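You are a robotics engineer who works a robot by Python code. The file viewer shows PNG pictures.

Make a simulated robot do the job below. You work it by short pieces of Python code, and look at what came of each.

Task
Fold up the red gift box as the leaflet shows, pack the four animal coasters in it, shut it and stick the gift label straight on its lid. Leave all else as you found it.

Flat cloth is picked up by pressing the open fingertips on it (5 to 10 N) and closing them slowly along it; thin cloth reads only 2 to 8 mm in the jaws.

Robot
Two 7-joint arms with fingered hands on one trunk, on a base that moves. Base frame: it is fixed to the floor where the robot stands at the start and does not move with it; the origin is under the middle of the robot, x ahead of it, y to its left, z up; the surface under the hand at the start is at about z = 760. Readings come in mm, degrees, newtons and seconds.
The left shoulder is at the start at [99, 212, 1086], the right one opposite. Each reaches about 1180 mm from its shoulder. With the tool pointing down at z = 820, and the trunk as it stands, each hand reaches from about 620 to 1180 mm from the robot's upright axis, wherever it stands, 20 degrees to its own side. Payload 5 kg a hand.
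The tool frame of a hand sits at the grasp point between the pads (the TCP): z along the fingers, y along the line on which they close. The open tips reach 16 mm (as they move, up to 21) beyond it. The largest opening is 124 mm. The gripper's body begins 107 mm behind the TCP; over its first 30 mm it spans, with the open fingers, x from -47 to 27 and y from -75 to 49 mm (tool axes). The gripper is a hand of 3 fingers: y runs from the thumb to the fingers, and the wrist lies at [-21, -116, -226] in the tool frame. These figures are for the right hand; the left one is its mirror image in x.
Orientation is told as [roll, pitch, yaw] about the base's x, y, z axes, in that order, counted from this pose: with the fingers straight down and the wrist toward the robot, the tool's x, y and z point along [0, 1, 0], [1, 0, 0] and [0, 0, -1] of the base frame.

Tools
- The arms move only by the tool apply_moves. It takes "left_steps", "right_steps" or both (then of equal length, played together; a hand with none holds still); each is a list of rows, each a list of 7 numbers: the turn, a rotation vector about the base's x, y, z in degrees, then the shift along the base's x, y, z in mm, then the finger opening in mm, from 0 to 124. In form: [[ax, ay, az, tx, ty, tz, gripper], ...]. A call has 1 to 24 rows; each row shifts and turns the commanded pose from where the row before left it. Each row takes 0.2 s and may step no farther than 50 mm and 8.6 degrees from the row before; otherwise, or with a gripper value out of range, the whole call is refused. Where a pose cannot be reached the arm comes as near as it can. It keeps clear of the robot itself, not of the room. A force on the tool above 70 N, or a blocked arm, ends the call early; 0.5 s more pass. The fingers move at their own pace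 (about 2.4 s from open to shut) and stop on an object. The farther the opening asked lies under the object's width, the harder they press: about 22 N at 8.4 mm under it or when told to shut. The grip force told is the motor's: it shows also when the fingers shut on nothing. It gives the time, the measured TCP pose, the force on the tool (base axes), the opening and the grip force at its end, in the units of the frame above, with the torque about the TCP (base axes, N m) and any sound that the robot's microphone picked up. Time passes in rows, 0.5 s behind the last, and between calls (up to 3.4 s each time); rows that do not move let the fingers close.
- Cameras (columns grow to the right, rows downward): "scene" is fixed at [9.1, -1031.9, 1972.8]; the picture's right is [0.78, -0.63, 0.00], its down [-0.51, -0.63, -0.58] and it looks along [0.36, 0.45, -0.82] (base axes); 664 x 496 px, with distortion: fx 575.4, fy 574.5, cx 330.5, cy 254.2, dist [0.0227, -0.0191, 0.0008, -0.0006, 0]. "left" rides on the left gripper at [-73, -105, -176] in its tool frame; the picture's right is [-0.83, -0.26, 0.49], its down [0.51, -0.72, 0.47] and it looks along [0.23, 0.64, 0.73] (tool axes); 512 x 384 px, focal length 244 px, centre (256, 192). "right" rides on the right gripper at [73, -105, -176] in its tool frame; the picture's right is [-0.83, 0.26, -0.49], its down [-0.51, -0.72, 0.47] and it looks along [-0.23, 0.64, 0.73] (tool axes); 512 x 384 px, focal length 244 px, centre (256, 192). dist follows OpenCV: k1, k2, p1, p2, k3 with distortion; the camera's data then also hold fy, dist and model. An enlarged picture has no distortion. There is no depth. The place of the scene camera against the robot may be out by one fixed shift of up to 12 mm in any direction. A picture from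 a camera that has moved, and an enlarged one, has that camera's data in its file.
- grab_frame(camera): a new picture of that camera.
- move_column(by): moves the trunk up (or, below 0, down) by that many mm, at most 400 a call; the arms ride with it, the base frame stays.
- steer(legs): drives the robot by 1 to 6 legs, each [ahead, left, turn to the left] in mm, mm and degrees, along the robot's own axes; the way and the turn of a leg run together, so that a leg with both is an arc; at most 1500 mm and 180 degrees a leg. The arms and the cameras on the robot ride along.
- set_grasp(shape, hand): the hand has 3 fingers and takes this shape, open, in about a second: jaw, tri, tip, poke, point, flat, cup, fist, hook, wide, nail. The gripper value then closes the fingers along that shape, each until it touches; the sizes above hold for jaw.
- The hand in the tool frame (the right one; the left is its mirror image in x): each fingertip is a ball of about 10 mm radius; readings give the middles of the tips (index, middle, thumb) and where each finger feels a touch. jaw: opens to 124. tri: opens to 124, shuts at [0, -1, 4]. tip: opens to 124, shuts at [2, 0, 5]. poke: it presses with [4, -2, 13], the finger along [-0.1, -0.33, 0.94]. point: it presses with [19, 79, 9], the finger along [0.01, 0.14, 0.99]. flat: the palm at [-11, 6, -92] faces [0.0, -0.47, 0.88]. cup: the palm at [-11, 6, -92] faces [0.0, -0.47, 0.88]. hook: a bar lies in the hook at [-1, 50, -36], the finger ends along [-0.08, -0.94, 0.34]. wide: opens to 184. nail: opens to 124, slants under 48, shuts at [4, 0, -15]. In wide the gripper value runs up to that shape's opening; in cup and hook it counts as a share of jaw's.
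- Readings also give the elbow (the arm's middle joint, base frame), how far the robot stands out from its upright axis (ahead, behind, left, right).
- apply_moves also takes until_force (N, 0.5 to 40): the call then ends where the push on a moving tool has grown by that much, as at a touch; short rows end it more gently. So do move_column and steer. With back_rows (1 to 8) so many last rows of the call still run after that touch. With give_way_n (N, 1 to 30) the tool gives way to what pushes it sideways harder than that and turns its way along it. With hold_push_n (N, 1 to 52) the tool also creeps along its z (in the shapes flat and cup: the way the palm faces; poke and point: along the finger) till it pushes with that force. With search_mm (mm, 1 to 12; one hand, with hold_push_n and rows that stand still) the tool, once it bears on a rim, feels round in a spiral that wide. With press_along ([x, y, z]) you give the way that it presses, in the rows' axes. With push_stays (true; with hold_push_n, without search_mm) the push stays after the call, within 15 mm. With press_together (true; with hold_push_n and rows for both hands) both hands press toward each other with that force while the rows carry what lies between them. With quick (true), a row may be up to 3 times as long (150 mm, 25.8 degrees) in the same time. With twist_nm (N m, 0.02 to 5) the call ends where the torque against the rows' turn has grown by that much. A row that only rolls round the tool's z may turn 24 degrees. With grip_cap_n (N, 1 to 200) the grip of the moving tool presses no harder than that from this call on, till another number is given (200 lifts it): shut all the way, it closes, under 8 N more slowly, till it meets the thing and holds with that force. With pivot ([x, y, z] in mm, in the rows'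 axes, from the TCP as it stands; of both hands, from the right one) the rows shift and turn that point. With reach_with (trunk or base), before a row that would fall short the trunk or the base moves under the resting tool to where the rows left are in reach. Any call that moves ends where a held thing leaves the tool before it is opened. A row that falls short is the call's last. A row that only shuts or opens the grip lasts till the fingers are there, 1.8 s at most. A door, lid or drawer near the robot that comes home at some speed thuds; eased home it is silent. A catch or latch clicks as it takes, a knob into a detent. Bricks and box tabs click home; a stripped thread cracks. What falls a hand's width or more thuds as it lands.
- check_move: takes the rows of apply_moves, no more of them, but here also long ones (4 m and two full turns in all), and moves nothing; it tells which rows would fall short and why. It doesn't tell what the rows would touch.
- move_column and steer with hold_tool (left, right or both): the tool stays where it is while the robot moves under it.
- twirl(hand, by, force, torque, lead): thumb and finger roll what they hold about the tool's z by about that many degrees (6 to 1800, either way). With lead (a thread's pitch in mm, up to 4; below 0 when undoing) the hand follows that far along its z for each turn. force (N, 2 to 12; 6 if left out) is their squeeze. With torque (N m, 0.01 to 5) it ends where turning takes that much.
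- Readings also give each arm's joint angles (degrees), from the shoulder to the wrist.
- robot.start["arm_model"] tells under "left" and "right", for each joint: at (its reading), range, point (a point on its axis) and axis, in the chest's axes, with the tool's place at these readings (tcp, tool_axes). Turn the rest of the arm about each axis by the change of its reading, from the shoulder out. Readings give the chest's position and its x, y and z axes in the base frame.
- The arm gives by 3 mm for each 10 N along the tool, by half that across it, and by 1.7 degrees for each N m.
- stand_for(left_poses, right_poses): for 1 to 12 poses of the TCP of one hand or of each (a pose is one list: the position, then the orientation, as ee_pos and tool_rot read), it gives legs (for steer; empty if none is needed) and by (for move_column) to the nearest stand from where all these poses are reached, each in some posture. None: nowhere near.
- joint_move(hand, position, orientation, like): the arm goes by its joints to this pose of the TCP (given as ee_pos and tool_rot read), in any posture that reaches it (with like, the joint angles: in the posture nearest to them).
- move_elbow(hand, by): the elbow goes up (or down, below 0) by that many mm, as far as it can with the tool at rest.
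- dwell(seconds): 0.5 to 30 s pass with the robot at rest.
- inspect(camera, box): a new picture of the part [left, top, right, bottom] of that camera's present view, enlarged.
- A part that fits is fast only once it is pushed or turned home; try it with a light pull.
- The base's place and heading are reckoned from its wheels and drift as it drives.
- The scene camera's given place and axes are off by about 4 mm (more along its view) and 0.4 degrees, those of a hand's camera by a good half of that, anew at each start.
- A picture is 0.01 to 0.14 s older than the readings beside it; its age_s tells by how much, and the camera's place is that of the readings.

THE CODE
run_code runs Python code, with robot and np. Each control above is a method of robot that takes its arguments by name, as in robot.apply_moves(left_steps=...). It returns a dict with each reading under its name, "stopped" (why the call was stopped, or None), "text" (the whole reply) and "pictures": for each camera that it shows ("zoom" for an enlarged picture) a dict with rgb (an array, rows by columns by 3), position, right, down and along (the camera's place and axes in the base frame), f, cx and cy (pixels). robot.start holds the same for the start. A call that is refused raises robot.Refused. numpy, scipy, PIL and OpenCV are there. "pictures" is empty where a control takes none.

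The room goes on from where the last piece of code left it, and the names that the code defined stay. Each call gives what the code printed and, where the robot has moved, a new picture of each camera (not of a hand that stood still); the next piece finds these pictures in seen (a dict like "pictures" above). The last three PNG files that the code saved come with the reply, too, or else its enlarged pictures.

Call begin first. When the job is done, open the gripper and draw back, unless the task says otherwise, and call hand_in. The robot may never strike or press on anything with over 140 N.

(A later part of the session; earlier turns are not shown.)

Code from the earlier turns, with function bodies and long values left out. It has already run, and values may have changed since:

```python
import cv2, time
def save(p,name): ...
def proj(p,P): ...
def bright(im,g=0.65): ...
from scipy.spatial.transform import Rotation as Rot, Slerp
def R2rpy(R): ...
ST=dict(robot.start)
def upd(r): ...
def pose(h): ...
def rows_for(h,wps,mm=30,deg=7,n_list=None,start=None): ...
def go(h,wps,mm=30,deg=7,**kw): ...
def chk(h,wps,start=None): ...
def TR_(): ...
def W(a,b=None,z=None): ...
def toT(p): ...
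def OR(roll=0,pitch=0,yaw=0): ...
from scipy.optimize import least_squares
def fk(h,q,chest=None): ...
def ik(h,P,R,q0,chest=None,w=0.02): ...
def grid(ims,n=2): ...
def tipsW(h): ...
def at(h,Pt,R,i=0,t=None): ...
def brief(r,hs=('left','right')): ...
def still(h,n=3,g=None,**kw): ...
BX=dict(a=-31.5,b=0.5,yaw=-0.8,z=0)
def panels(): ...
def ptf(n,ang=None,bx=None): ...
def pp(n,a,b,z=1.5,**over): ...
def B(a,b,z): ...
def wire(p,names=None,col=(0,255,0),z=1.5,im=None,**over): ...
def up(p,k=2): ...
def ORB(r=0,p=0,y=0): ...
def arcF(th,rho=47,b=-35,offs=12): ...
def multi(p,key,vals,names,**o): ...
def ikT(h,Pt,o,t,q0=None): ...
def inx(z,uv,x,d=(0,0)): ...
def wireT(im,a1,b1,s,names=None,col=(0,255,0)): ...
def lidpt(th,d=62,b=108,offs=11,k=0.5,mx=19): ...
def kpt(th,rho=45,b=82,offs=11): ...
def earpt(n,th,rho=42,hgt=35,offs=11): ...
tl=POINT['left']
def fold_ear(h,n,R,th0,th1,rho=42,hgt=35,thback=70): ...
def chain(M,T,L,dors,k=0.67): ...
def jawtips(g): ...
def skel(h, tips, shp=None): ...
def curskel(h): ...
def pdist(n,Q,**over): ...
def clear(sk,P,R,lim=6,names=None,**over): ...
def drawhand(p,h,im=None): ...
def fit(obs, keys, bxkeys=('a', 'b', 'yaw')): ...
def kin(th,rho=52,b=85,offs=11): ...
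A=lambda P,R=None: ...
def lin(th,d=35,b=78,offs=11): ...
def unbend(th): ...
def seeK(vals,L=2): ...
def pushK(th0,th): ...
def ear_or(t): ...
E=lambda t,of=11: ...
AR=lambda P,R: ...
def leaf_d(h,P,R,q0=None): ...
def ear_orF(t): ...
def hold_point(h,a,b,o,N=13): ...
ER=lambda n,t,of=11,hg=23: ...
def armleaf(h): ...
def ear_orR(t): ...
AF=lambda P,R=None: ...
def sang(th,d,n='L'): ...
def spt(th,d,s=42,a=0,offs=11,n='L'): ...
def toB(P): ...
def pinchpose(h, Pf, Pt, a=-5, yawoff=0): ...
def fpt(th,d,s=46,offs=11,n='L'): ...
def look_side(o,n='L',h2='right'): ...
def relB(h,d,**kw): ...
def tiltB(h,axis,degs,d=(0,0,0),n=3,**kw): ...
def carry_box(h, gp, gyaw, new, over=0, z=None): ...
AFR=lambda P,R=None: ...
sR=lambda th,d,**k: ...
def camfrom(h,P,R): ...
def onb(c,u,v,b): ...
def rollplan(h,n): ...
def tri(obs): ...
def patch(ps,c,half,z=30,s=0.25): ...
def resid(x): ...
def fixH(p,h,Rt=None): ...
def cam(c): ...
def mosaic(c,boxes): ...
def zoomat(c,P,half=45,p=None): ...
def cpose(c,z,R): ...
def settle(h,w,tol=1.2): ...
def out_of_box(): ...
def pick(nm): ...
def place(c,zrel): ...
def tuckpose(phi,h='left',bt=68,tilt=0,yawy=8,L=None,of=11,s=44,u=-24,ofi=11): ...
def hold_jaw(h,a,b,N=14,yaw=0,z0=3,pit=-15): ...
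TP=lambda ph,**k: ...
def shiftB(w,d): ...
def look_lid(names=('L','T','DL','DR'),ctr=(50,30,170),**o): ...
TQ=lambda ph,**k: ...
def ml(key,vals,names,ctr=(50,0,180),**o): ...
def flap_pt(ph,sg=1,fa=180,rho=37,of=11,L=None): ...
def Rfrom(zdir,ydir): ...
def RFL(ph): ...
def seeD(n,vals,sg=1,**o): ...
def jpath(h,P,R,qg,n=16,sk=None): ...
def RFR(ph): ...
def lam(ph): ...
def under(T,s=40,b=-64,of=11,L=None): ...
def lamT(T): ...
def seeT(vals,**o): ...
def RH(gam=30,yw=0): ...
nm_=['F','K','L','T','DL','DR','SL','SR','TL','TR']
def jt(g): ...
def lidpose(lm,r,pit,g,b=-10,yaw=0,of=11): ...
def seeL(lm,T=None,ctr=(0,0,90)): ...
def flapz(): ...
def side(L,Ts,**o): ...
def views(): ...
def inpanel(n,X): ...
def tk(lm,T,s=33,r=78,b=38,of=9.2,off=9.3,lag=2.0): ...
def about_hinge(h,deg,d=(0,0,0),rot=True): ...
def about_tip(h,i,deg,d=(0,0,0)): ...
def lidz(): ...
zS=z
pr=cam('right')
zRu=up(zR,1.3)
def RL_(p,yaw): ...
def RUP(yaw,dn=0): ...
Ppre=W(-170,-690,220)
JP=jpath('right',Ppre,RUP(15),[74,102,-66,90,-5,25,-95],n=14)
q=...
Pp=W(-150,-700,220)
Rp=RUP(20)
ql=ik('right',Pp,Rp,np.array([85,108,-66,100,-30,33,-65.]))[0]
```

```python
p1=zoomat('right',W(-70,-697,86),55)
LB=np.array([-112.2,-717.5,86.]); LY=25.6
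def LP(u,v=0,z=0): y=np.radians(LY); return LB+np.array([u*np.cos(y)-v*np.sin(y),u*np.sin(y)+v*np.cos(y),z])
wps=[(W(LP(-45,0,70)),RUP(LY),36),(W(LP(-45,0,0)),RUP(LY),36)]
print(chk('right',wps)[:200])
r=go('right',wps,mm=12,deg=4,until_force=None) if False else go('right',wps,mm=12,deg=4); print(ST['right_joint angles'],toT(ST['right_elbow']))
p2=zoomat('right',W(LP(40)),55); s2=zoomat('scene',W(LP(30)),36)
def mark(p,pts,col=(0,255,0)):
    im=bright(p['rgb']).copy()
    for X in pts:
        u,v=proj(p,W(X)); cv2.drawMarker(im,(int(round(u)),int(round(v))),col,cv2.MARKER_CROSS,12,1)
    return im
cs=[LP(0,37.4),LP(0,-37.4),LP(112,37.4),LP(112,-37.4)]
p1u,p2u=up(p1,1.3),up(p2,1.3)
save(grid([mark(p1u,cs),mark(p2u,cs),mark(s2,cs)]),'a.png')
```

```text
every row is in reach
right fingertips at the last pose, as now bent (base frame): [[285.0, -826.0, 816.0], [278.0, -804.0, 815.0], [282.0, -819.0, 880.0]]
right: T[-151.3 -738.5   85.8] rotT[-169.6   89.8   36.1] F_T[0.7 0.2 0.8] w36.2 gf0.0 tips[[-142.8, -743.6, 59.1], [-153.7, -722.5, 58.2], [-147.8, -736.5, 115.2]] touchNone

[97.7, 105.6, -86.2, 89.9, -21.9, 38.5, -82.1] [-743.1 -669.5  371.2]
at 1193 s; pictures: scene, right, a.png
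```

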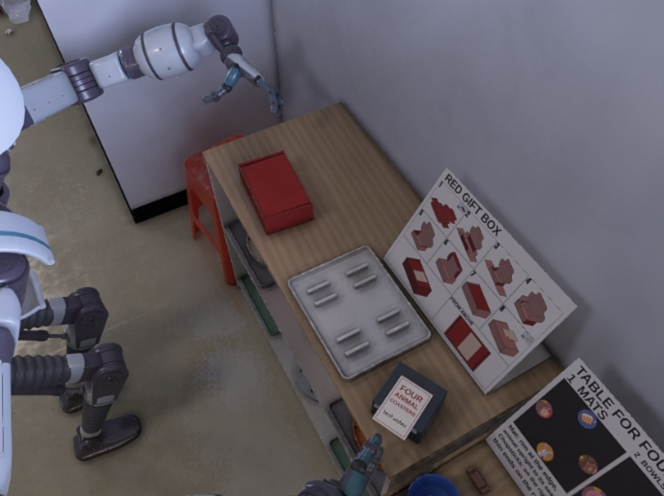

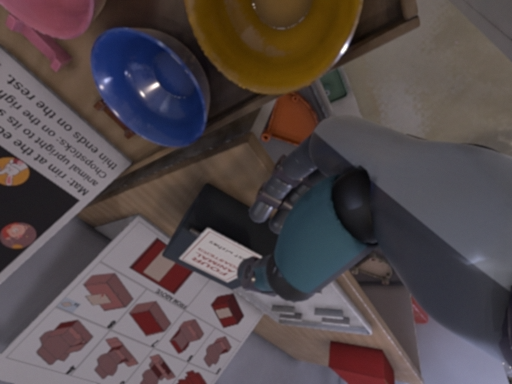

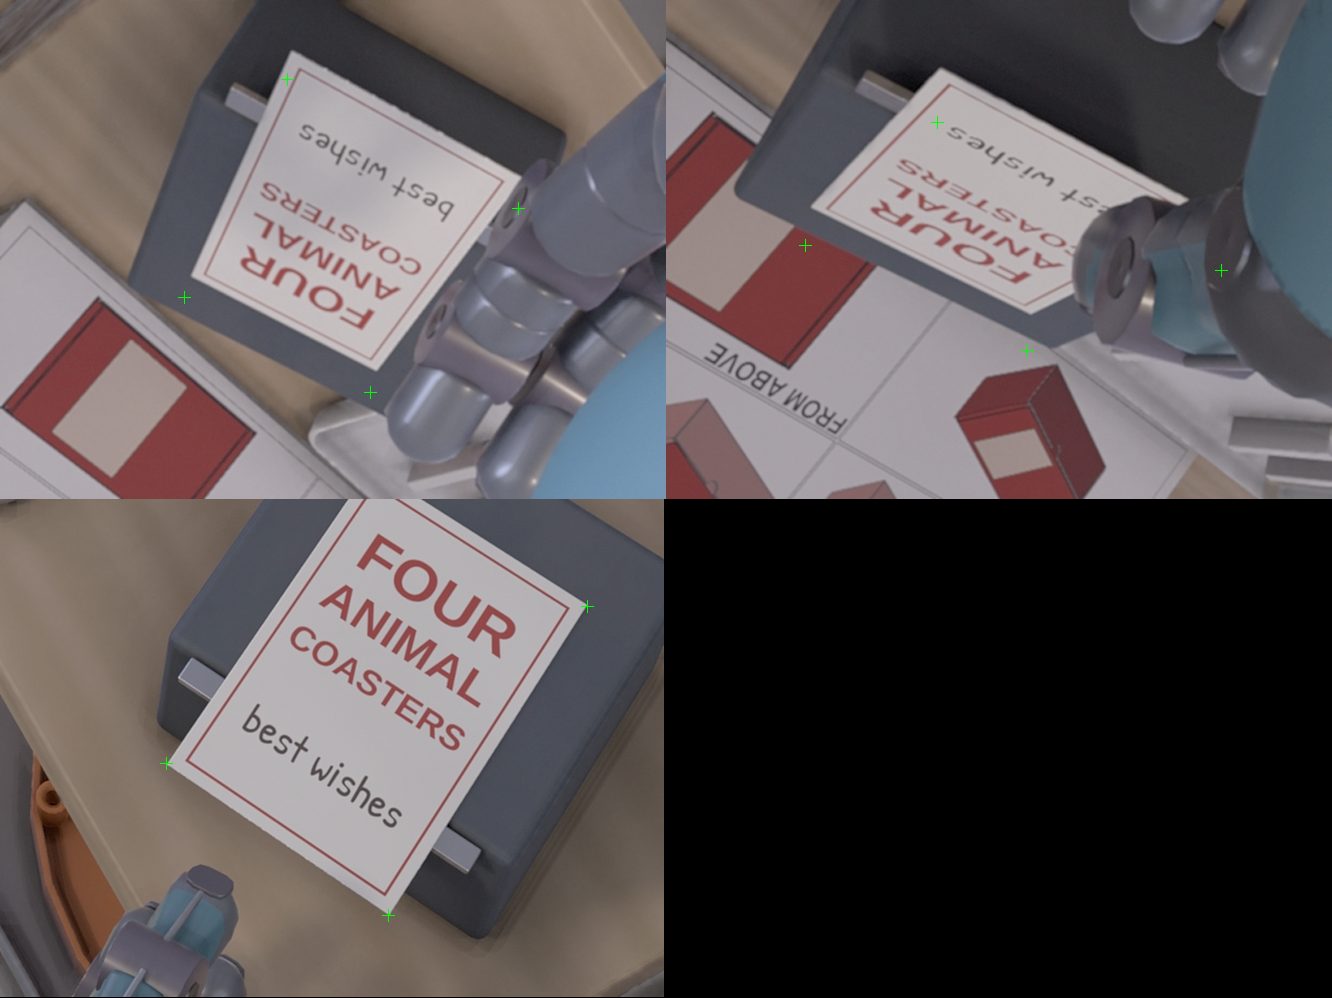

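```python
C={}
C['BR']=tri([(p1u,292,51),(p2u,941-666,68),(s2,388,913-499),(pr,203,341)])
C['TR']=tri([(p1u,192,275),(p2u,811-666,208),(s2,587,605-499),(zRu,460,60)])
C['TL']=tri([(p1u,376,370),(p2u,1031-666,313),(zS,364,183),(zRu,180,208)])
C['BL']=tri([(p1u,521,176),(s2,167,763-499)])
C['bar']=tri([(p1u,233,88),(p2u,863-666,77),(s2,469,869-499)])
for k,v in C.items(): print(k,v)
print('hand only',tri([(p1u,292,51),(p2u,941-666,68),(pr,203,341)]),tri([(p1u,192,275),(p2u,811-666,208),(zRu,460,60)]),tri([(p1u,376,370),(p2u,1031-666,313),(zRu,180,208)]))
```

```text
BR (array([ -93. , -752.5,   74.3]), [1.5, 1.7, 4.2, 2.4])
TR (array([   8.9, -703. ,   75.1]), [1.6, 1.2, 3.2, 2.3])
TL (array([ -23.5, -634.5,   74.2]), [1.2, 0.6, 2.7, 2.4])
BL (array([-122.2, -679.1,   63.8]), [1.5, 1.5])
bar (array([ -63.7, -750.7,   70.2]), [1.5, 2.2, 2.9])
hand only (array([ -93.2, -754.2,   73.8]), [1.3, 0.1, 1.3]) (array([   8.8, -704.2,   74.8]), [1.8, 0.2, 1.6]) (array([ -23.9, -635.7,   74.3]), [1.5, 0.1, 1.5])
at 1193 s; pictures: none, as the robot has not moved
```

```python
print(tri([(p1u,292,51),(p2u,941-666,68)]),tri([(p1u,192,275),(p2u,811-666,208)]),tri([(p1u,376,370),(p2u,1031-666,313)]))
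LB=np.array([-109.7,-720.0,74.2]); LY=25.8
r=go('right',[(W(LP(-30,0,0)),RUP(LY),26)],mm=6,quiet=True); r=still('right',2,quiet=True)
w=(W(LP(7,0,0)),RUP(LY)); r=go('right',[w],mm=4,until_force=1.5,quiet=True); settle('right',w); brief(upd(robot.dwell(seconds=0.5)),['right'])
p3=up(zoomat('right',W(LP(25)),65),1.3); s3=zoomat('scene',W(LP(20)),30)
cs=[LP(0,37.8),LP(0,-37.8),LP(113.5,37.8),LP(113.5,-37.8)]
save(grid([mark(p3,cs),mark(s3,cs)]),'a.png')
```

```text
(array([ -93.3, -753.6,   73.2]), [0.7, 0.7]) (array([   7.5, -704.2,   74.9]), [1.0, 1.0]) (array([ -24.4, -635.2,   74.1]), [0.7, 0.7])
right: T[-103.7 -717.3   73.7] rotT[-52.9  89.8 152.8] F_T[-0.3 -0.3 -0.2] w24.0 gf0.1 tips[[-95.2, -722.7, 50.1], [-106.1, -700.9, 50.9], [-99.5, -715.3, 96.3]] touchNone
at 1198 s; pictures: scene, right, a.png
```

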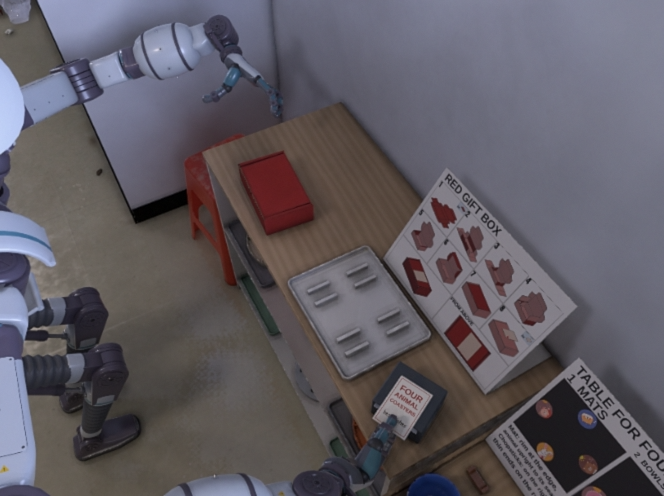

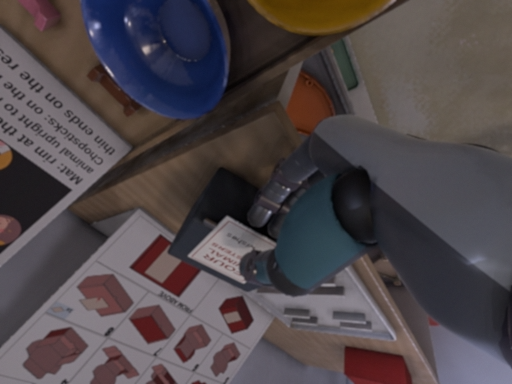

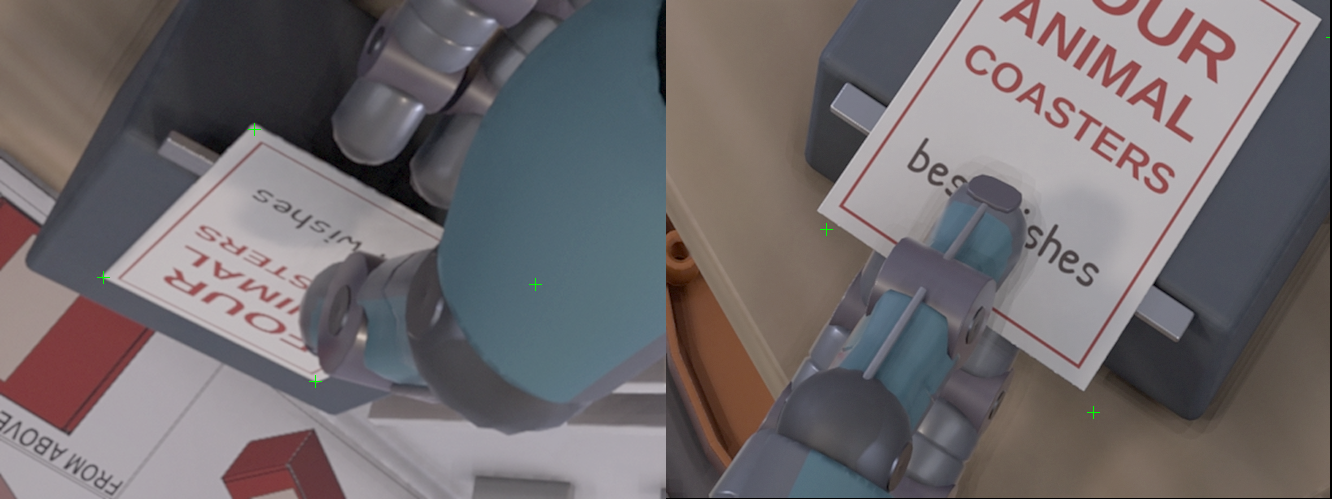

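```python
r=still('right',3,g=10,grip_cap_n=12,quiet=True); r=still('right',5,g=0)
p4=up(zoomat('right',W(LP(25)),65),1.3)
r=go('right',[(W(LP(-5,0,3)),RUP(LY))],mm=1.5,until_force=3)
p5=up(zoomat('right',W(LP(25)),65),1.3); s5=zoomat('scene',W(LP(30)),45)
save(grid([mark(p4,cs),mark(p5,cs),mark(s5,cs)]),'a.png')
```

```text
right: T[-103.7 -717.3   73.9] rotT[-50.   89.8 155.7] F_T[-0.1 -0.2  0.1] w0.0 gf12.1 tips[[-97.3, -722.6, 66.0], [-106.2, -700.5, 66.1], [-101.4, -716.0, 82.0]] touch[[7.8, -0.8, 3.8], [-15.6, -0.2, 3.6], [0.8, 0.5, 3.7]]

code6:39: UserWarning: Gimbal lock detected. Setting third angle to zero since it is not possible to uniquely determine all angles.
  if not quiet or r['stopped']: brief(r,[h for h,x in(('left',L),('right',Rr)) if x])
right: T[-113.5 -722.9   77.9] rotT[153.9  90.    0. ] F_T[ 0.3 -0.8  0.8] w0.0 gf12.1 tips[[-107.0, -728.2, 70.0], [-116.1, -706.1, 70.7], [-111.3, -721.6, 86.0]] touch[[9.2, 1.3, 3.1], [-16.0, -0.1, 3.4], [-0.1, 0.0, 4.1]]
at 1203 s; pictures: scene, right, a.png
```

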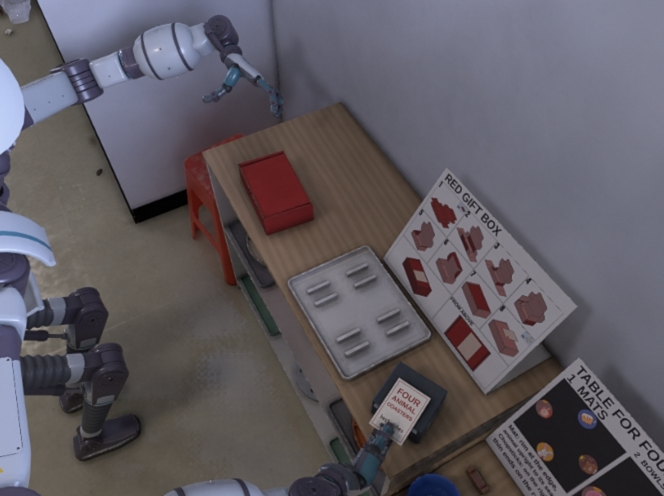

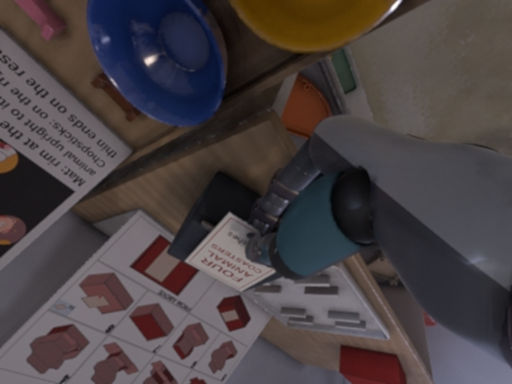

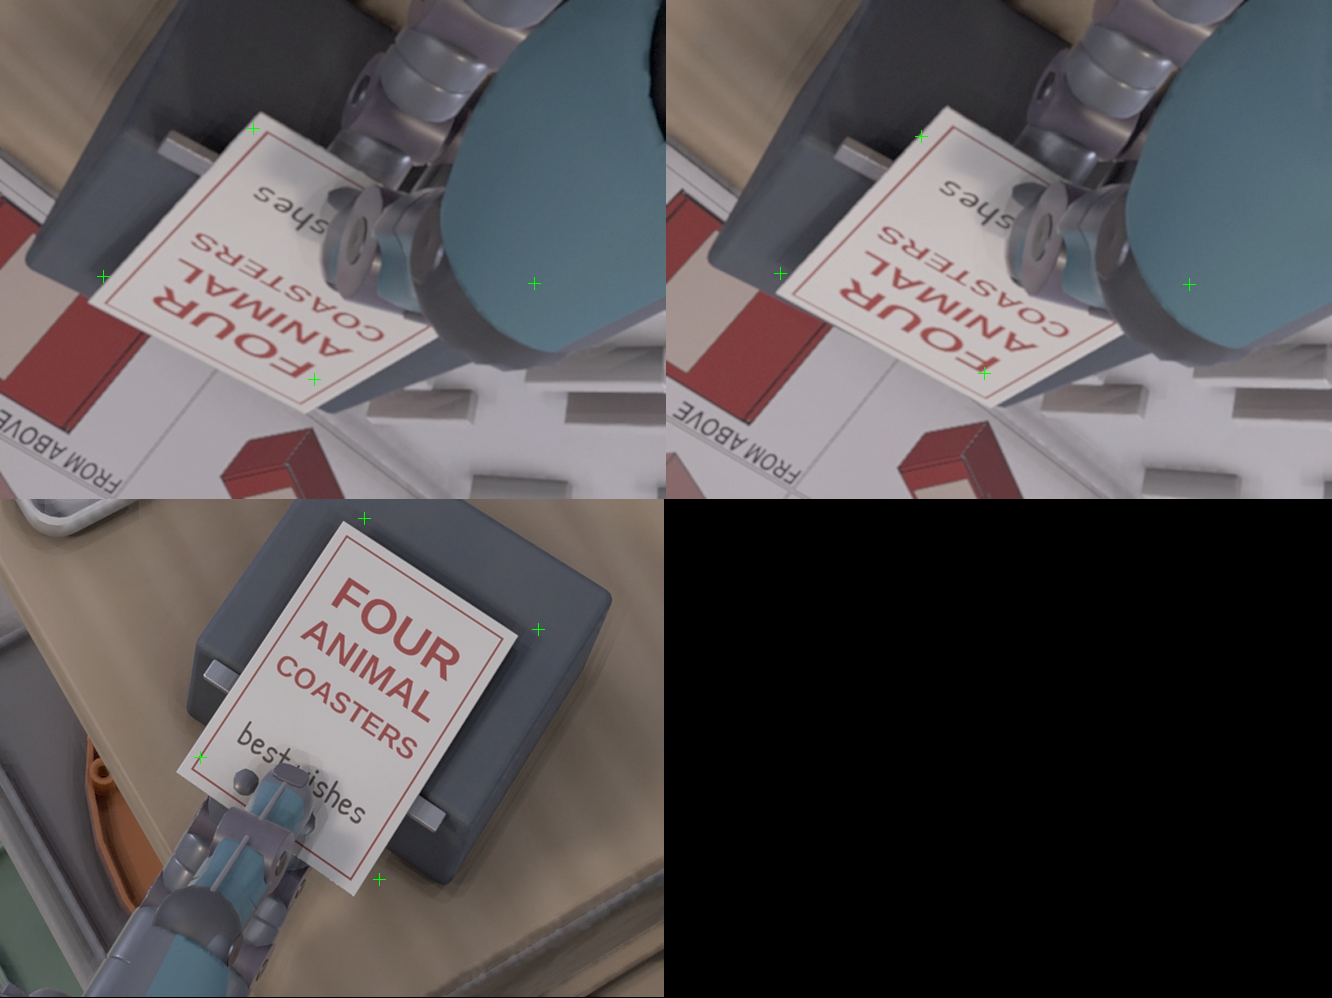

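```python
r=go('right',[(W(LP(-20,0,30)),RUP(LY)),(W(LP(-15,10,110)),RUP(LY))],mm=8)
P,R=pose('right')
h1=fixH(robot.inspect(camera='right',box=[175,200,295,290])['pictures']['zoom'],'right')
s6=zoomat('scene',P+R@np.array([0,0,50.]),42)
zF=zoomat('right',W(172,-615,58),48)
save(grid([up(h1,1.3),s6,up(zF,1.3)]),'a.png')
```

```text
right: T[-125.5 -716.5  184.5] rotT[ 84.4  89.9 -69.6] F_T[-0.3 -0.4  0.7] w0.0 gf11.8 tips[[-119.0, -721.8, 176.6], [-128.7, -701.5, 177.8], [-123.0, -715.2, 193.6]] touch[[8.5, 0.5, 4.7], [-14.7, -1.3, 3.3], [-0.5, -0.1, 4.5]]
at 1206 s; pictures: scene, right, a.png
```

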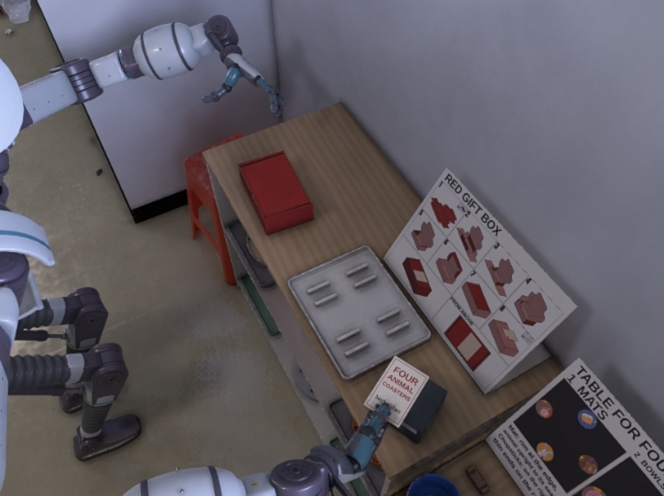

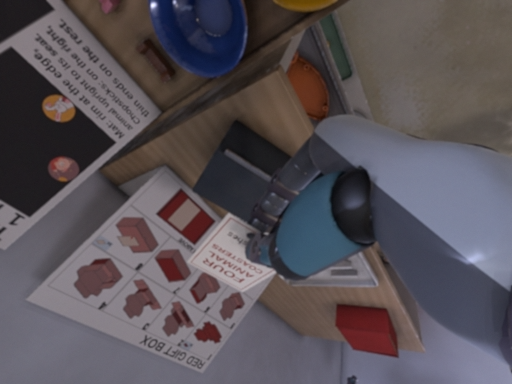

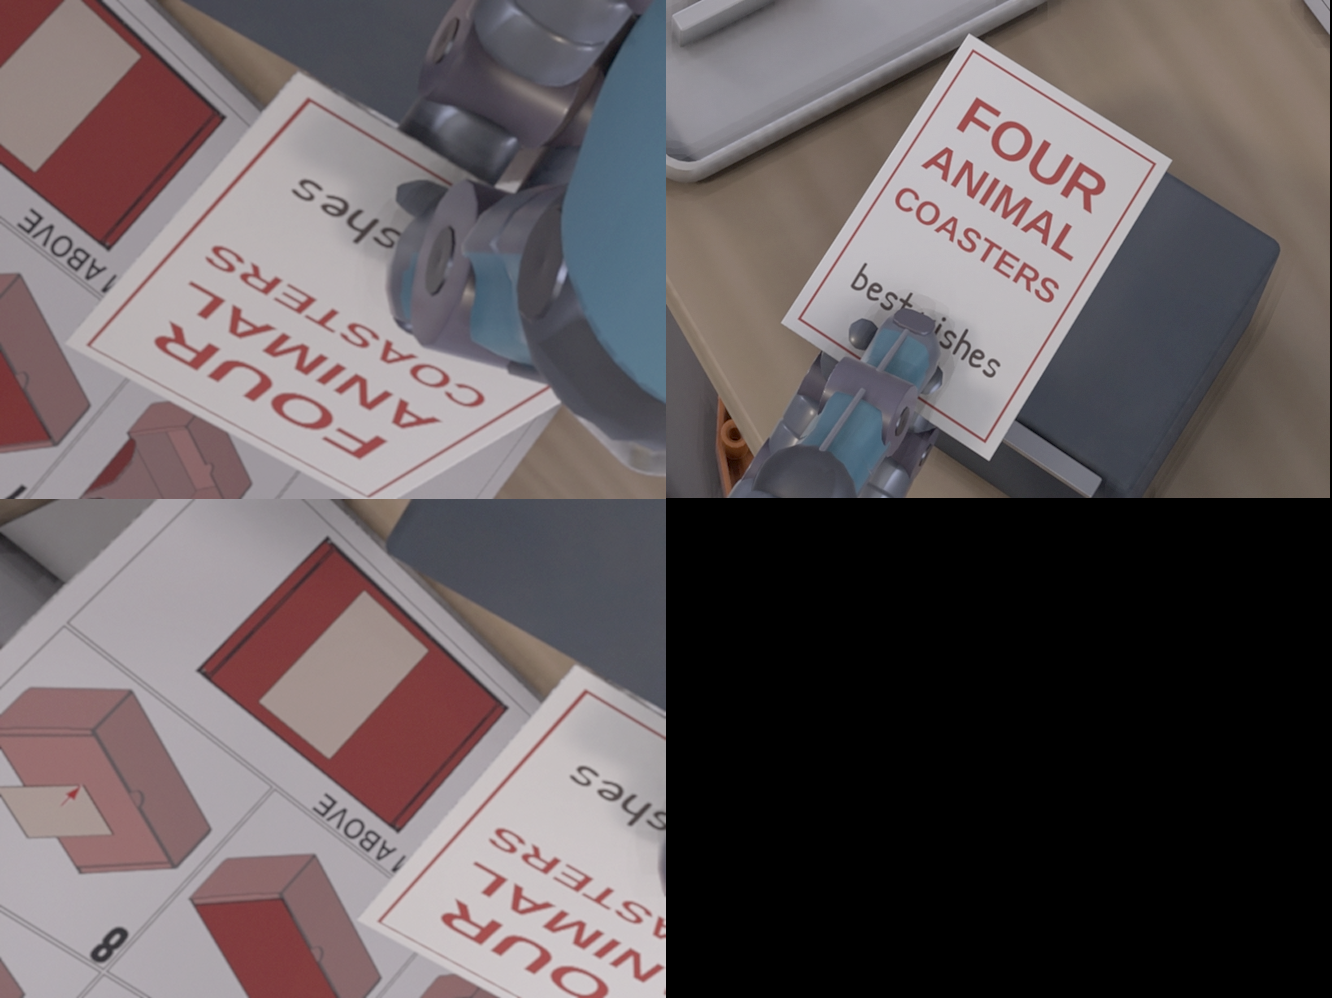

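```python
src=np.float32([(328,39),(508,208),(398,333),(197,172)]); dst=np.float32([(-69,-109),(-69,109),(69,109),(69,-109)])
H=cv2.getPerspectiveTransform(src,dst); lc=cv2.perspectiveTransform(np.float32([[(364,92),(428,152),(330,260),(260,203)]]),H)[0]; print(lc.round(1),lc.mean(0))
HB=[180,205,290,300]
def hz(): return up(fixH(robot.inspect(camera='right',box=[170,205,297,300])['pictures']['zoom'],'right'),2)
h2=hz(); save(bright(h2['rgb'],0.8),'a.png')
```

```text
[[-58.  -58.1]
 [-57.6  17.7]
 [ 57.9  18.6]
 [ 57.8 -56.8]] [  0.1 -19.6]
at 1206 s; pictures: a.png
```

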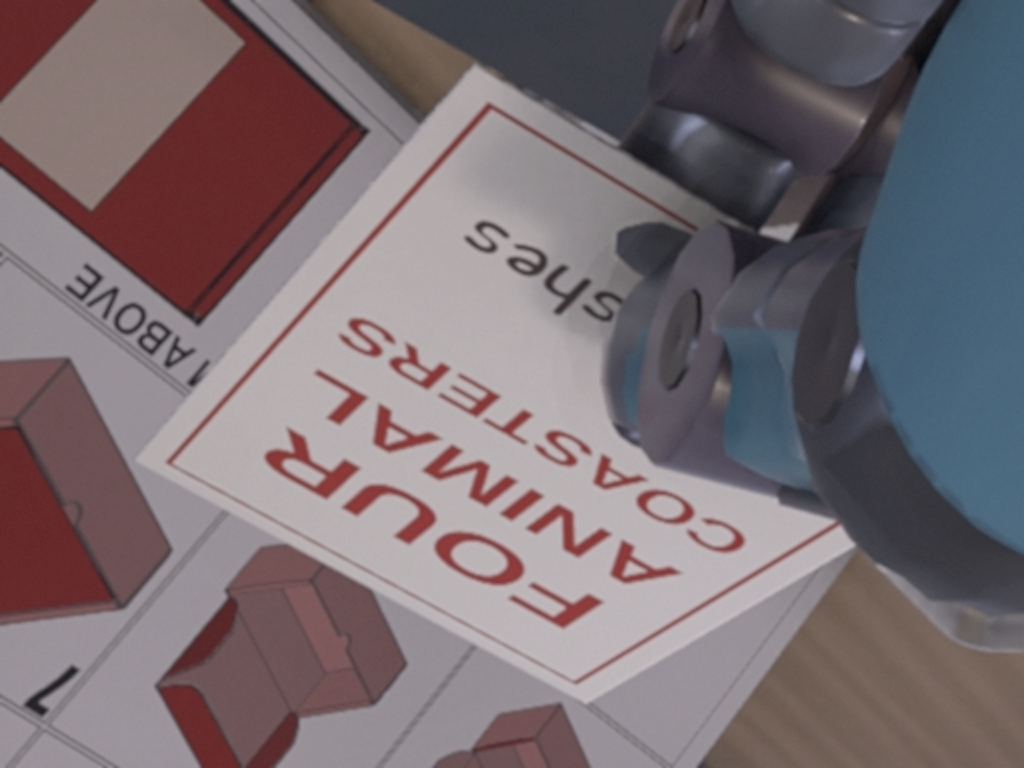

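```python
LL,LW=113.5,75.8
LC={'BL':(0,LW/2),'BR':(0,-LW/2),'TL':(LL,LW/2),'TR':(LL,-LW/2)}
R0=np.c_[[0,0,1.],[-1,0,0.],[0,-1,0.]]  # label axes (u, v left, n up) in the tool frame
print(np.linalg.det(R0))
def labfit(obs,P,R,x0=None,edge=[]):
    def f(x):
        Rl=Rot.from_rotvec(x[3:6],degrees=True).as_matrix()@R0; e=[]
        for p,n,u,v,sc in obs:
            X=P+R@(x[:3]+Rl@np.array([*LC[n],0.]))
            if sc: X=X+x[6:9]
            z=(X-p['position'])@np.array(p['along']); e+=list((proj(p,X)-[u,v])*z/p['f'])
        e.append((np.array([0,0,4.])-x[:3])@Rl[:,2]/1.0); e+=list(x[6:9]/8)
        return e
    s=least_squares(f,np.r_[0,0,-7,0,0,0,0,0,0.]); print(s.x.round(2),np.round(s.fun,1))
    return s.x[:3],Rot.from_rotvec(s.x[3:6],degrees=True).as_matrix()@R0
P,R=pose('right')
oh=[(h2,'BR',475,62,0),(h2,'TR',135,459,0),(h2,'TL',582,702,0)]
labfit(oh,P,R)
LT,LR=labfit(oh+[(s6,'TL',303,33,1),(s6,'TR',506,160,1),(s6,'BR',324,460,1),(s6,'BL',115,322,1)],P,R)
zs=zoomat('scene',W(B(0,0,60)),42); zl=up(zoomat('left',W(B(0,0,50)),80),1.3)
save(grid([wire(zs,nm_[:3]+['SL','SR']),wire(zl,nm_[:3]+['SL','SR'])]),'a.png')
```

```text
1.0
[-41.4 -60.8  11.3 -31.1 121.1  75.8   0.    0.    0. ] [  6.   -3.2 -13.6   5.4   6.9  -6.3   4.4   0.    0.    0. ]
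[   9.9   -1.3    2.  -124.6    9.8  127.2    1.7    4.7   -2.3] [-0.1  0.3 -0.2 -0.3  0.3  0.1 -0.1 -0.2  0.3 -0.1 -0.1  0.3 -0.1  0.   0.2  0.2  0.6 -0.3]
at 1206 s; pictures: a.png
```

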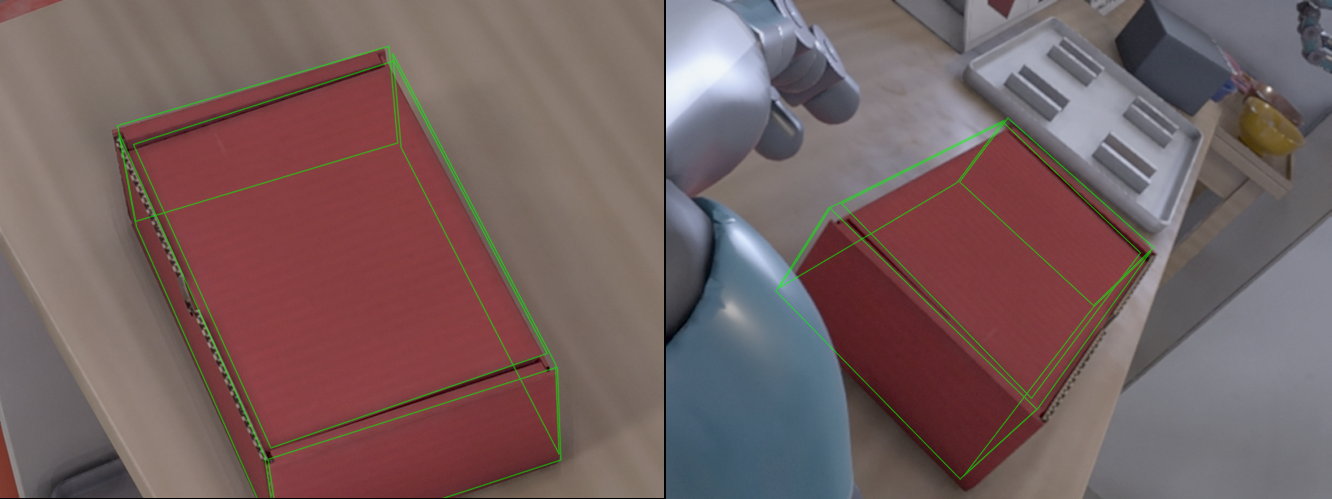

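```python
RLAB=np.c_[[0,0,1.],[-1,0,0.],[0,-1,0.]]
R0=np.c_[[0,1.,0],[1.,0,0],[0,0,-1.]]
import types
used=set()
for n,f in list(globals().items()):
    if isinstance(f,types.FunctionType): used|=set(f.__code__.co_names)
print([n for n in ['H','C','LB','LL','LW','LC','LT','LR','LY','src','dst','HB','R0','V','P','R','RL','RU','RH','cs','lc','zt','q0','bb'] if n in used])
P,R=pose('right'); print((TR_().T@R).round(2), np.abs(fk('right',ST['right_joint angles'])[1]-R).max())
def labfit(obs,P,R):
    def f(x):
        Rl=Rot.from_rotvec(x[3:6],degrees=True).as_matrix()@RLAB; e=[]
        for p,n,u,v,sc in obs:
            X=P+R@(x[:3]+Rl@np.array([*LC[n],0.]))
            if sc: X=X+x[6:9]
            z=(X-p['position'])@np.array(p['along']); e+=list((proj(p,X)-[u,v])*z/p['f'])
        e.append((np.array([0,0,4.])-x[:3])@Rl[:,2]/1.0); e+=list(x[6:9]/8)
        return e
    s=least_squares(f,np.r_[0,0,-7,0,0,0,0,0,0.]); print(s.x.round(2),np.round(s.fun,1))
    return s.x[:3],Rot.from_rotvec(s.x[3:6],degrees=True).as_matrix()@RLAB
labfit(oh,P,R)
LT,LR=labfit(oh+[(s6,'TL',303,33,1),(s6,'TR',506,160,1),(s6,'BR',324,460,1),(s6,'BL',115,322,1)],P,R)
```

```text
['LB', 'LY', 'R0', 'RL']
[[ 0.4  0.   0.9]
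 [-0.9 -0.   0.4]
 [ 0.  -1.  -0. ]] 0.0009288585581609691
[ -2.    1.4 -10.1   5.7  -1.1   3.2   0.    0.    0. ] [-0.   0.2 -0.3 -0.2  0.3  0.2  0.1  0.   0.   0. ]
[-2.1  1.4 -9.8  5.6 -1.2  3.3  1.6  4.7 -2.4] [-0.1  0.3 -0.2 -0.3  0.3  0.1 -0.1 -0.2  0.3 -0.1 -0.1  0.3 -0.1  0.1  0.2  0.2  0.6 -0.3]
at 1206 s; pictures: none, as the robot has not moved
```

```python
BX['a']=-25; BX['b']=-4; BX['yaw']=-6
wps=[(W(-40,-600,200),RUP(18,3)),(W(0,-450,200),RUP(10,6)),(W(0,-300,200),RUP(4,10)),(W(-25,-150,190),RUP(0,14)),(W(-70,-22,170),RUP(-6,18))]
q=np.array(ST['right_joint angles'])
for w in wps:
    q,e,mg=ik('right',w[0],w[1],q); pts=fk('right',q)[2]; print(round(e),round(mg),q.round(0),toT(pts[3]).round(0),toT(pts[5]).round(0))
rows=rows_for('right',wps,mm=35,deg=7); print(len(rows))
c=robot.check_move(right_steps=[list(map(float,x)) for x in rows[:24]])['text']; print(c[:500])
print(toT(pose('left')[0]),[toT(x).round(0) for x in tipsW('left')])
if c.startswith('every'):
    for w in wps:
        r=go('right',[w],mm=15,deg=3,quiet=True); print(toT(pose('right')[0]).round(0),ST['right_joint angles'],toT(ST['right_elbow']).round(0))
        if r['stopped'] or np.linalg.norm(pose('right')[0]-w[0])>8: break
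```

```text
0 38 [ 76. 102. -49. 106. -68.  32. -20.] [-692. -671.  398.] [-255. -647.  327.]
0 25 [  72.   85.  -32.  119. -112.   53.   29.] [-603. -671.  297.] [-213. -466.  339.]
0 17 [ 102.   69.  -58.  127. -125.   75.   53.] [-474. -631.  262.] [-203. -293.  353.]
0 14 [ 126.   53.  -85.  130. -125.   85.   78.] [-345. -552.  329.] [-216. -129.  357.]
0 17 [ 136.   33.  -97.  127. -119.   91.  102.] [-250. -423.  393.] [-246.   18.  350.]
24
every row is in reach
right fingertips at the last pose, as now bent (base frame): [[484.0, -138.0, 921.0], [491.0, -116.0, 922.0], [490.0, -131.0, 938.0]]
[-19.8 221.5 140.5] [array([ 62., 160., 158.]), array([ 70., 168., 135.]), array([-83., 305., 150.])]
[ -43. -600.  200.] [77.5, 102.2, -49.9, 106.5, -68.4, 30.7, -19.2] [-694. -671.  397.]
[   2. -452.  200.] [74.2, 85.1, -33.9, 118.7, -111.3, 52.9, 28.3] [-601. -672.  299.]
[  -3. -298.  203.] [86.7, 63.8, -39.7, 127.3, -128.3, 82.2, 47.8] [-468. -612.  199.]
[ -24. -151.  186.] [94.6, 43.7, -49.0, 129.3, -135.9, 103.2, 62.1] [-343. -502.  154.]
[-72. -24. 171.] [120.0, 32.9, -79.8, 127.6, -125.5, 103.0, 94.0] [-247. -423.  281.]
at 1219 s; pictures: scene, right
```

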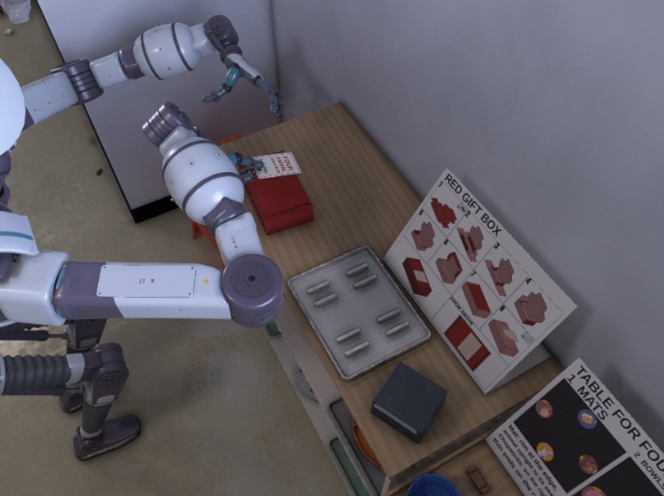

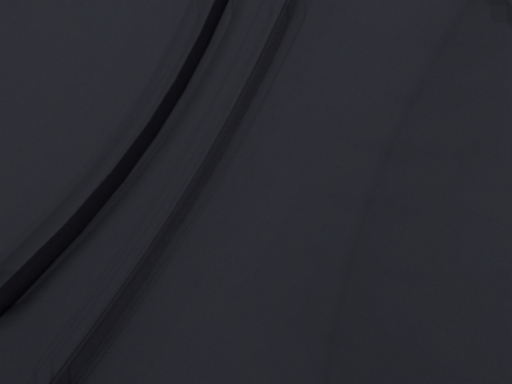

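```python
brief(upd(robot.dwell(seconds=0.5)),['right'])
r=go('right',[(W(-40,-60,175),RUP(25,15))],mm=10,deg=4); print(ST['right_joint angles'],toT(ST['right_elbow']))
print('start of base in T',toT([0,0,0]).round(0), {k:v for k,v in ST.items() if k.startswith(('robot','stands','trunk'))})
cp=np.array(ST['chest position']); cA=np.array(ST['chest axes']).T
for back,left in [(0,0),(150,0),(250,0),(250,80)]:
    ch=(cp+TR_()@np.array([-back,left,0.]),cA); q=np.array([100,50,-60,100,-120,60,70.])
    q,e,mg=ik('right',W(-75,-20,92),RUP(-6,19),q,chest=ch); pts=fk('right',q,ch)[2]
    ql,el,ml_=ik('left',at('left',B(50,-20,80),OR(0,-30,-90),t=tl),OR(0,-30,-90),np.array(ST['left_joint angles']),chest=ch)
    print(back,left,round(e),round(mg),q.round(0),toT(pts[3]).round(0),'| left',round(el),round(ml_),ql.round(0),toT(fk('left',ql,ch)[2][3]).round(0))
```

```text
right: T[-71.9 -23.9 170.9] rotT[ -0.8  72.1 173.2] F_T[ 0.5 -0.1  0.1] w0.0 gf12.6 tips[[-70.8, -32.4, 163.2], [-67.4, -7.2, 162.8], [-66.7, -24.9, 177.0]] touch[[7.9, 1.6, 4.7], [-16.0, 1.0, 3.9], [0.2, 0.6, 3.9]]

right: T[-39.2 -58.1 174. ] rotT[   0.2   75.1 -154.7] F_T[0.6 0.3 0.1] w0.0 gf12.4 tips[[-33.5, -64.6, 166.4], [-43.6, -43.5, 165.9], [-34.5, -56.4, 180.3]] touch[[8.1, 1.1, 4.4], [-15.0, 0.9, 3.8], [0.1, -1.1, 3.9]]

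[117.4, 50.8, -77.9, 129.7, -121.8, 75.0, 55.7] [-341.9 -544.1  284.8]
start of base in T [-572.   19. -760.] {'trunk travel left (down, up)': [-275.0, 288.0], 'robot x, y, heading': [-194.2, 32.5, -9.7], 'stands out': [888.0, 297.0, 635.0, 643.0]}
0 0 0 17 [ 129.   32. -101.  127. -127.   89.  104.] [-243. -418.  345.] | left 0 43 [ 86.  28. -39.  80. 107. -72. -62.] [-326.  434.   70.]
150 0 0 32 [ 122.   30.  -92.  106. -128.   83.   85.] [-386. -401.  300.] | left 0 32 [103.  12. -38.  35. 106. -83. -82.] [-377.  305.  173.]
250 0 0 40 [ 125.   25.  -95.   89. -124.   74.   77.] [-468. -362.  319.] | left 57 7 [114.   3. -36.   9. 102. -79. -95.] [-450.  238.  256.]
250 80 0 39 [ 123.   33.  -92.   93. -125.   74.   72.] [-497. -345.  305.] | left 58 7 [114.  -1. -44.   9. 110. -74. -94.] [-450.  279.  255.]
at 1222 s; pictures: scene, right
```

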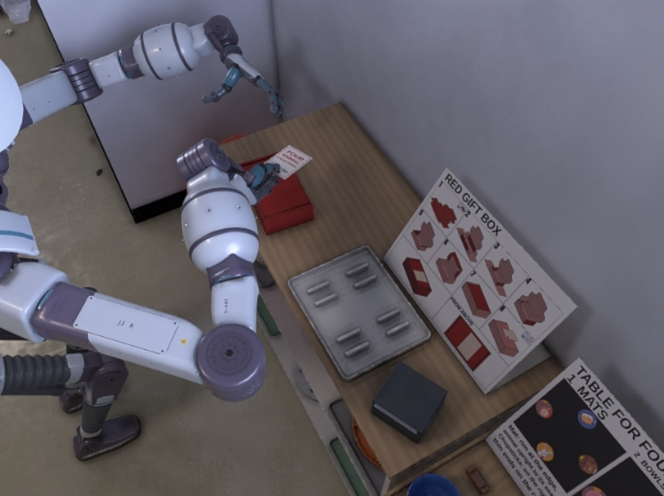

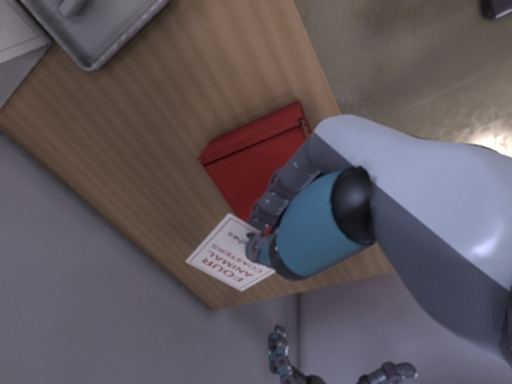

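```python
r=go('right',[(W(-20,-270,200),RUP(25,12))],mm=20,deg=4); print(ST['right_joint angles'],toT(ST['right_elbow']))
zs=zoomat('scene',W(B(0,0,60)),42)
r=still('left',3,g=158,quiet=True)
Rh=RH(25)
wps=[(W(B(0,200,90)),Rh),(W(B(0,140,42)),Rh)]
print(chk('left',wps)[:100]); r=go('left',wps,mm=12,deg=5,quiet=True)
zl=up(cam('left'),1.3); zr=up(zoomat('right',W(B(0,0,60)),80),1.3)
save(grid([wire(z,nm_[:3]+['SL','SR']) for z in (zs,zl,zr)]),'a.png')
```

```text
right: T[ -19.7 -269.8  201.4] rotT[  -0.8   77.8 -155.7] F_T[-0.5  0.9 -0.2] w0.0 gf12.5 tips[[-13.7, -276.1, 193.9], [-23.8, -255.0, 193.4], [-15.6, -267.9, 209.3]] touch[[8.4, 0.0, 4.6], [-14.9, -1.0, 3.7], [0.6, -1.3, 3.8]]

[115.9, 75.7, -73.3, 125.9, -106.8, 60.2, 29.4] [-509.4 -649.9  309.2]
every row is in reach
left fingertips at the last pose, as now bent (base frame): [[656.0, -8.0, 811
at 1230 s; pictures: scene, right, left, a.png
```

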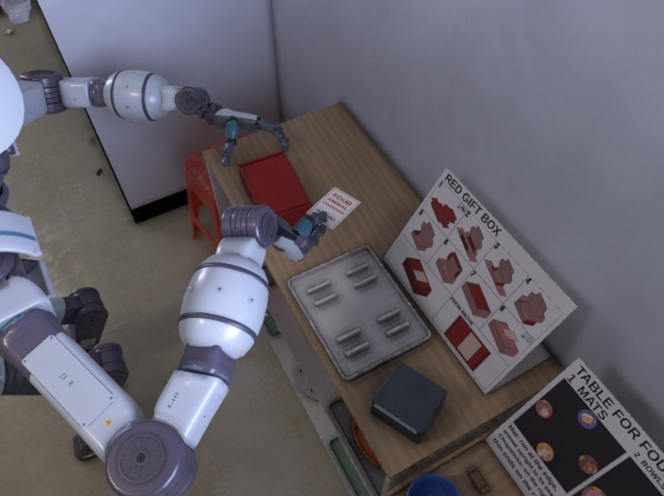

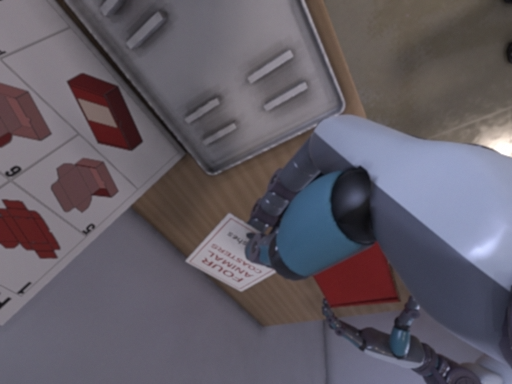

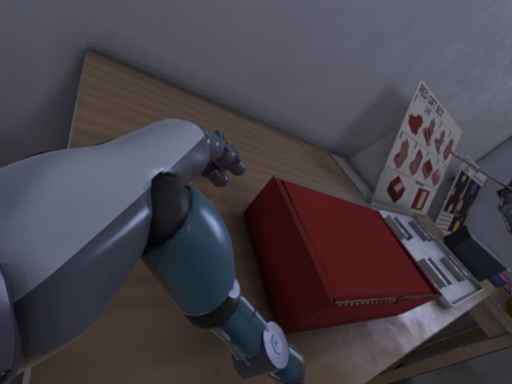

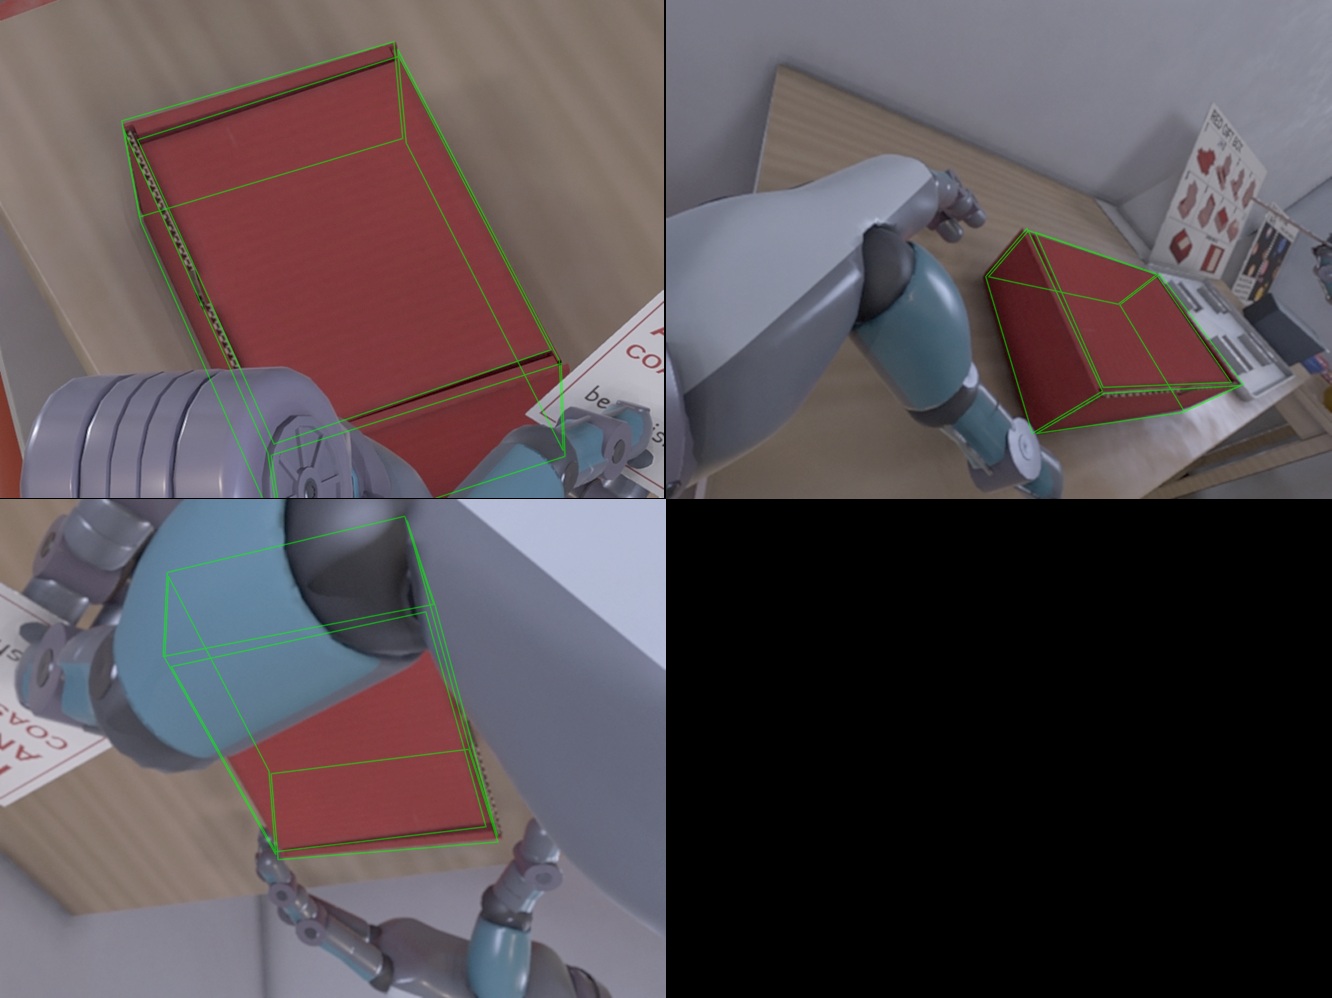

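```python
old=dict(BX); w0=(W(B(-0.5,88,29)),RH(25)); path=[]
for f in (0.33,0.66,1):
    BX.update(a=old['a']+(15-old['a'])*f,b=old['b']+(-42-old['b'])*f,yaw=old['yaw']+(25-old['yaw'])*f); path.append((W(B(-0.5,88,29.5)),RH(25)))
new=dict(BX); wout=[(W(B(-0.5,150,50)),RH(25)),(W(B(0,200,130)),RH(30))]; BX.update(old)
c=chk('left',[w0]+path+wout); print(c[:200]); print([leaf_d('left',*w) for w in (path[-1],wout[-1])])
if c.startswith('every'):
    r=still('left',3,g=151,quiet=True)
    r=go('left',[w0],mm=5,until_force=2.5,quiet=True)
    r=still('left',6,g=120,grip_cap_n=9)
    r=go('left',path,mm=4,deg=1.6); BX.update(new)
zs=zoomat('scene',W(B(0,0,60)),45); zl=up(cam('left'),1.3)
save(grid([wire(z,nm_[:3]+['SL','SR']) for z in (zs,zl)]),'a.png')
```

```text
every row is in reach
left fingertips at the last pose, as now bent (base frame): [[602.0, 52.0, 901.0], [600.0, 63.0, 878.0], [429.0, 12.0, 893.0]]
[(0, 22, 556, array([-218.,  182.,  105.]), array([-510.,  478.,  -48.])), (0, 10, 684, array([-262.,  277.,  224.]), array([-521.,  600.,   66.]))]
left: T[-14.2  84.1  28.8] rotT[-65.    0.1  -6.1] F_T[-0.2 -0.2 -0.3] w141.2 gf9.0 tips[[63.8, 73.8, 37.0], [60.9, 81.8, 14.4], [-93.5, 93.9, 29.9]] touch[[-12.8, 65.6, -26.5], None, [-1.3, -69.7, -13.6]]

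left: T[-24.3  36.7  29.6] rotT[-65.2   0.   24.9] F_T[ 0.9 -0.9  0.6] w134.3 gf8.8 tips[[47.7, 65.0, 37.9], [42.6, 71.1, 14.3], [-95.5, 4.6, 29.6]] touch[[-10.5, 66.2, -8.0], [14.4, 67.0, 2.8], [-1.2, -68.2, -8.4]]
at 1241 s; pictures: scene, left, a.png
```

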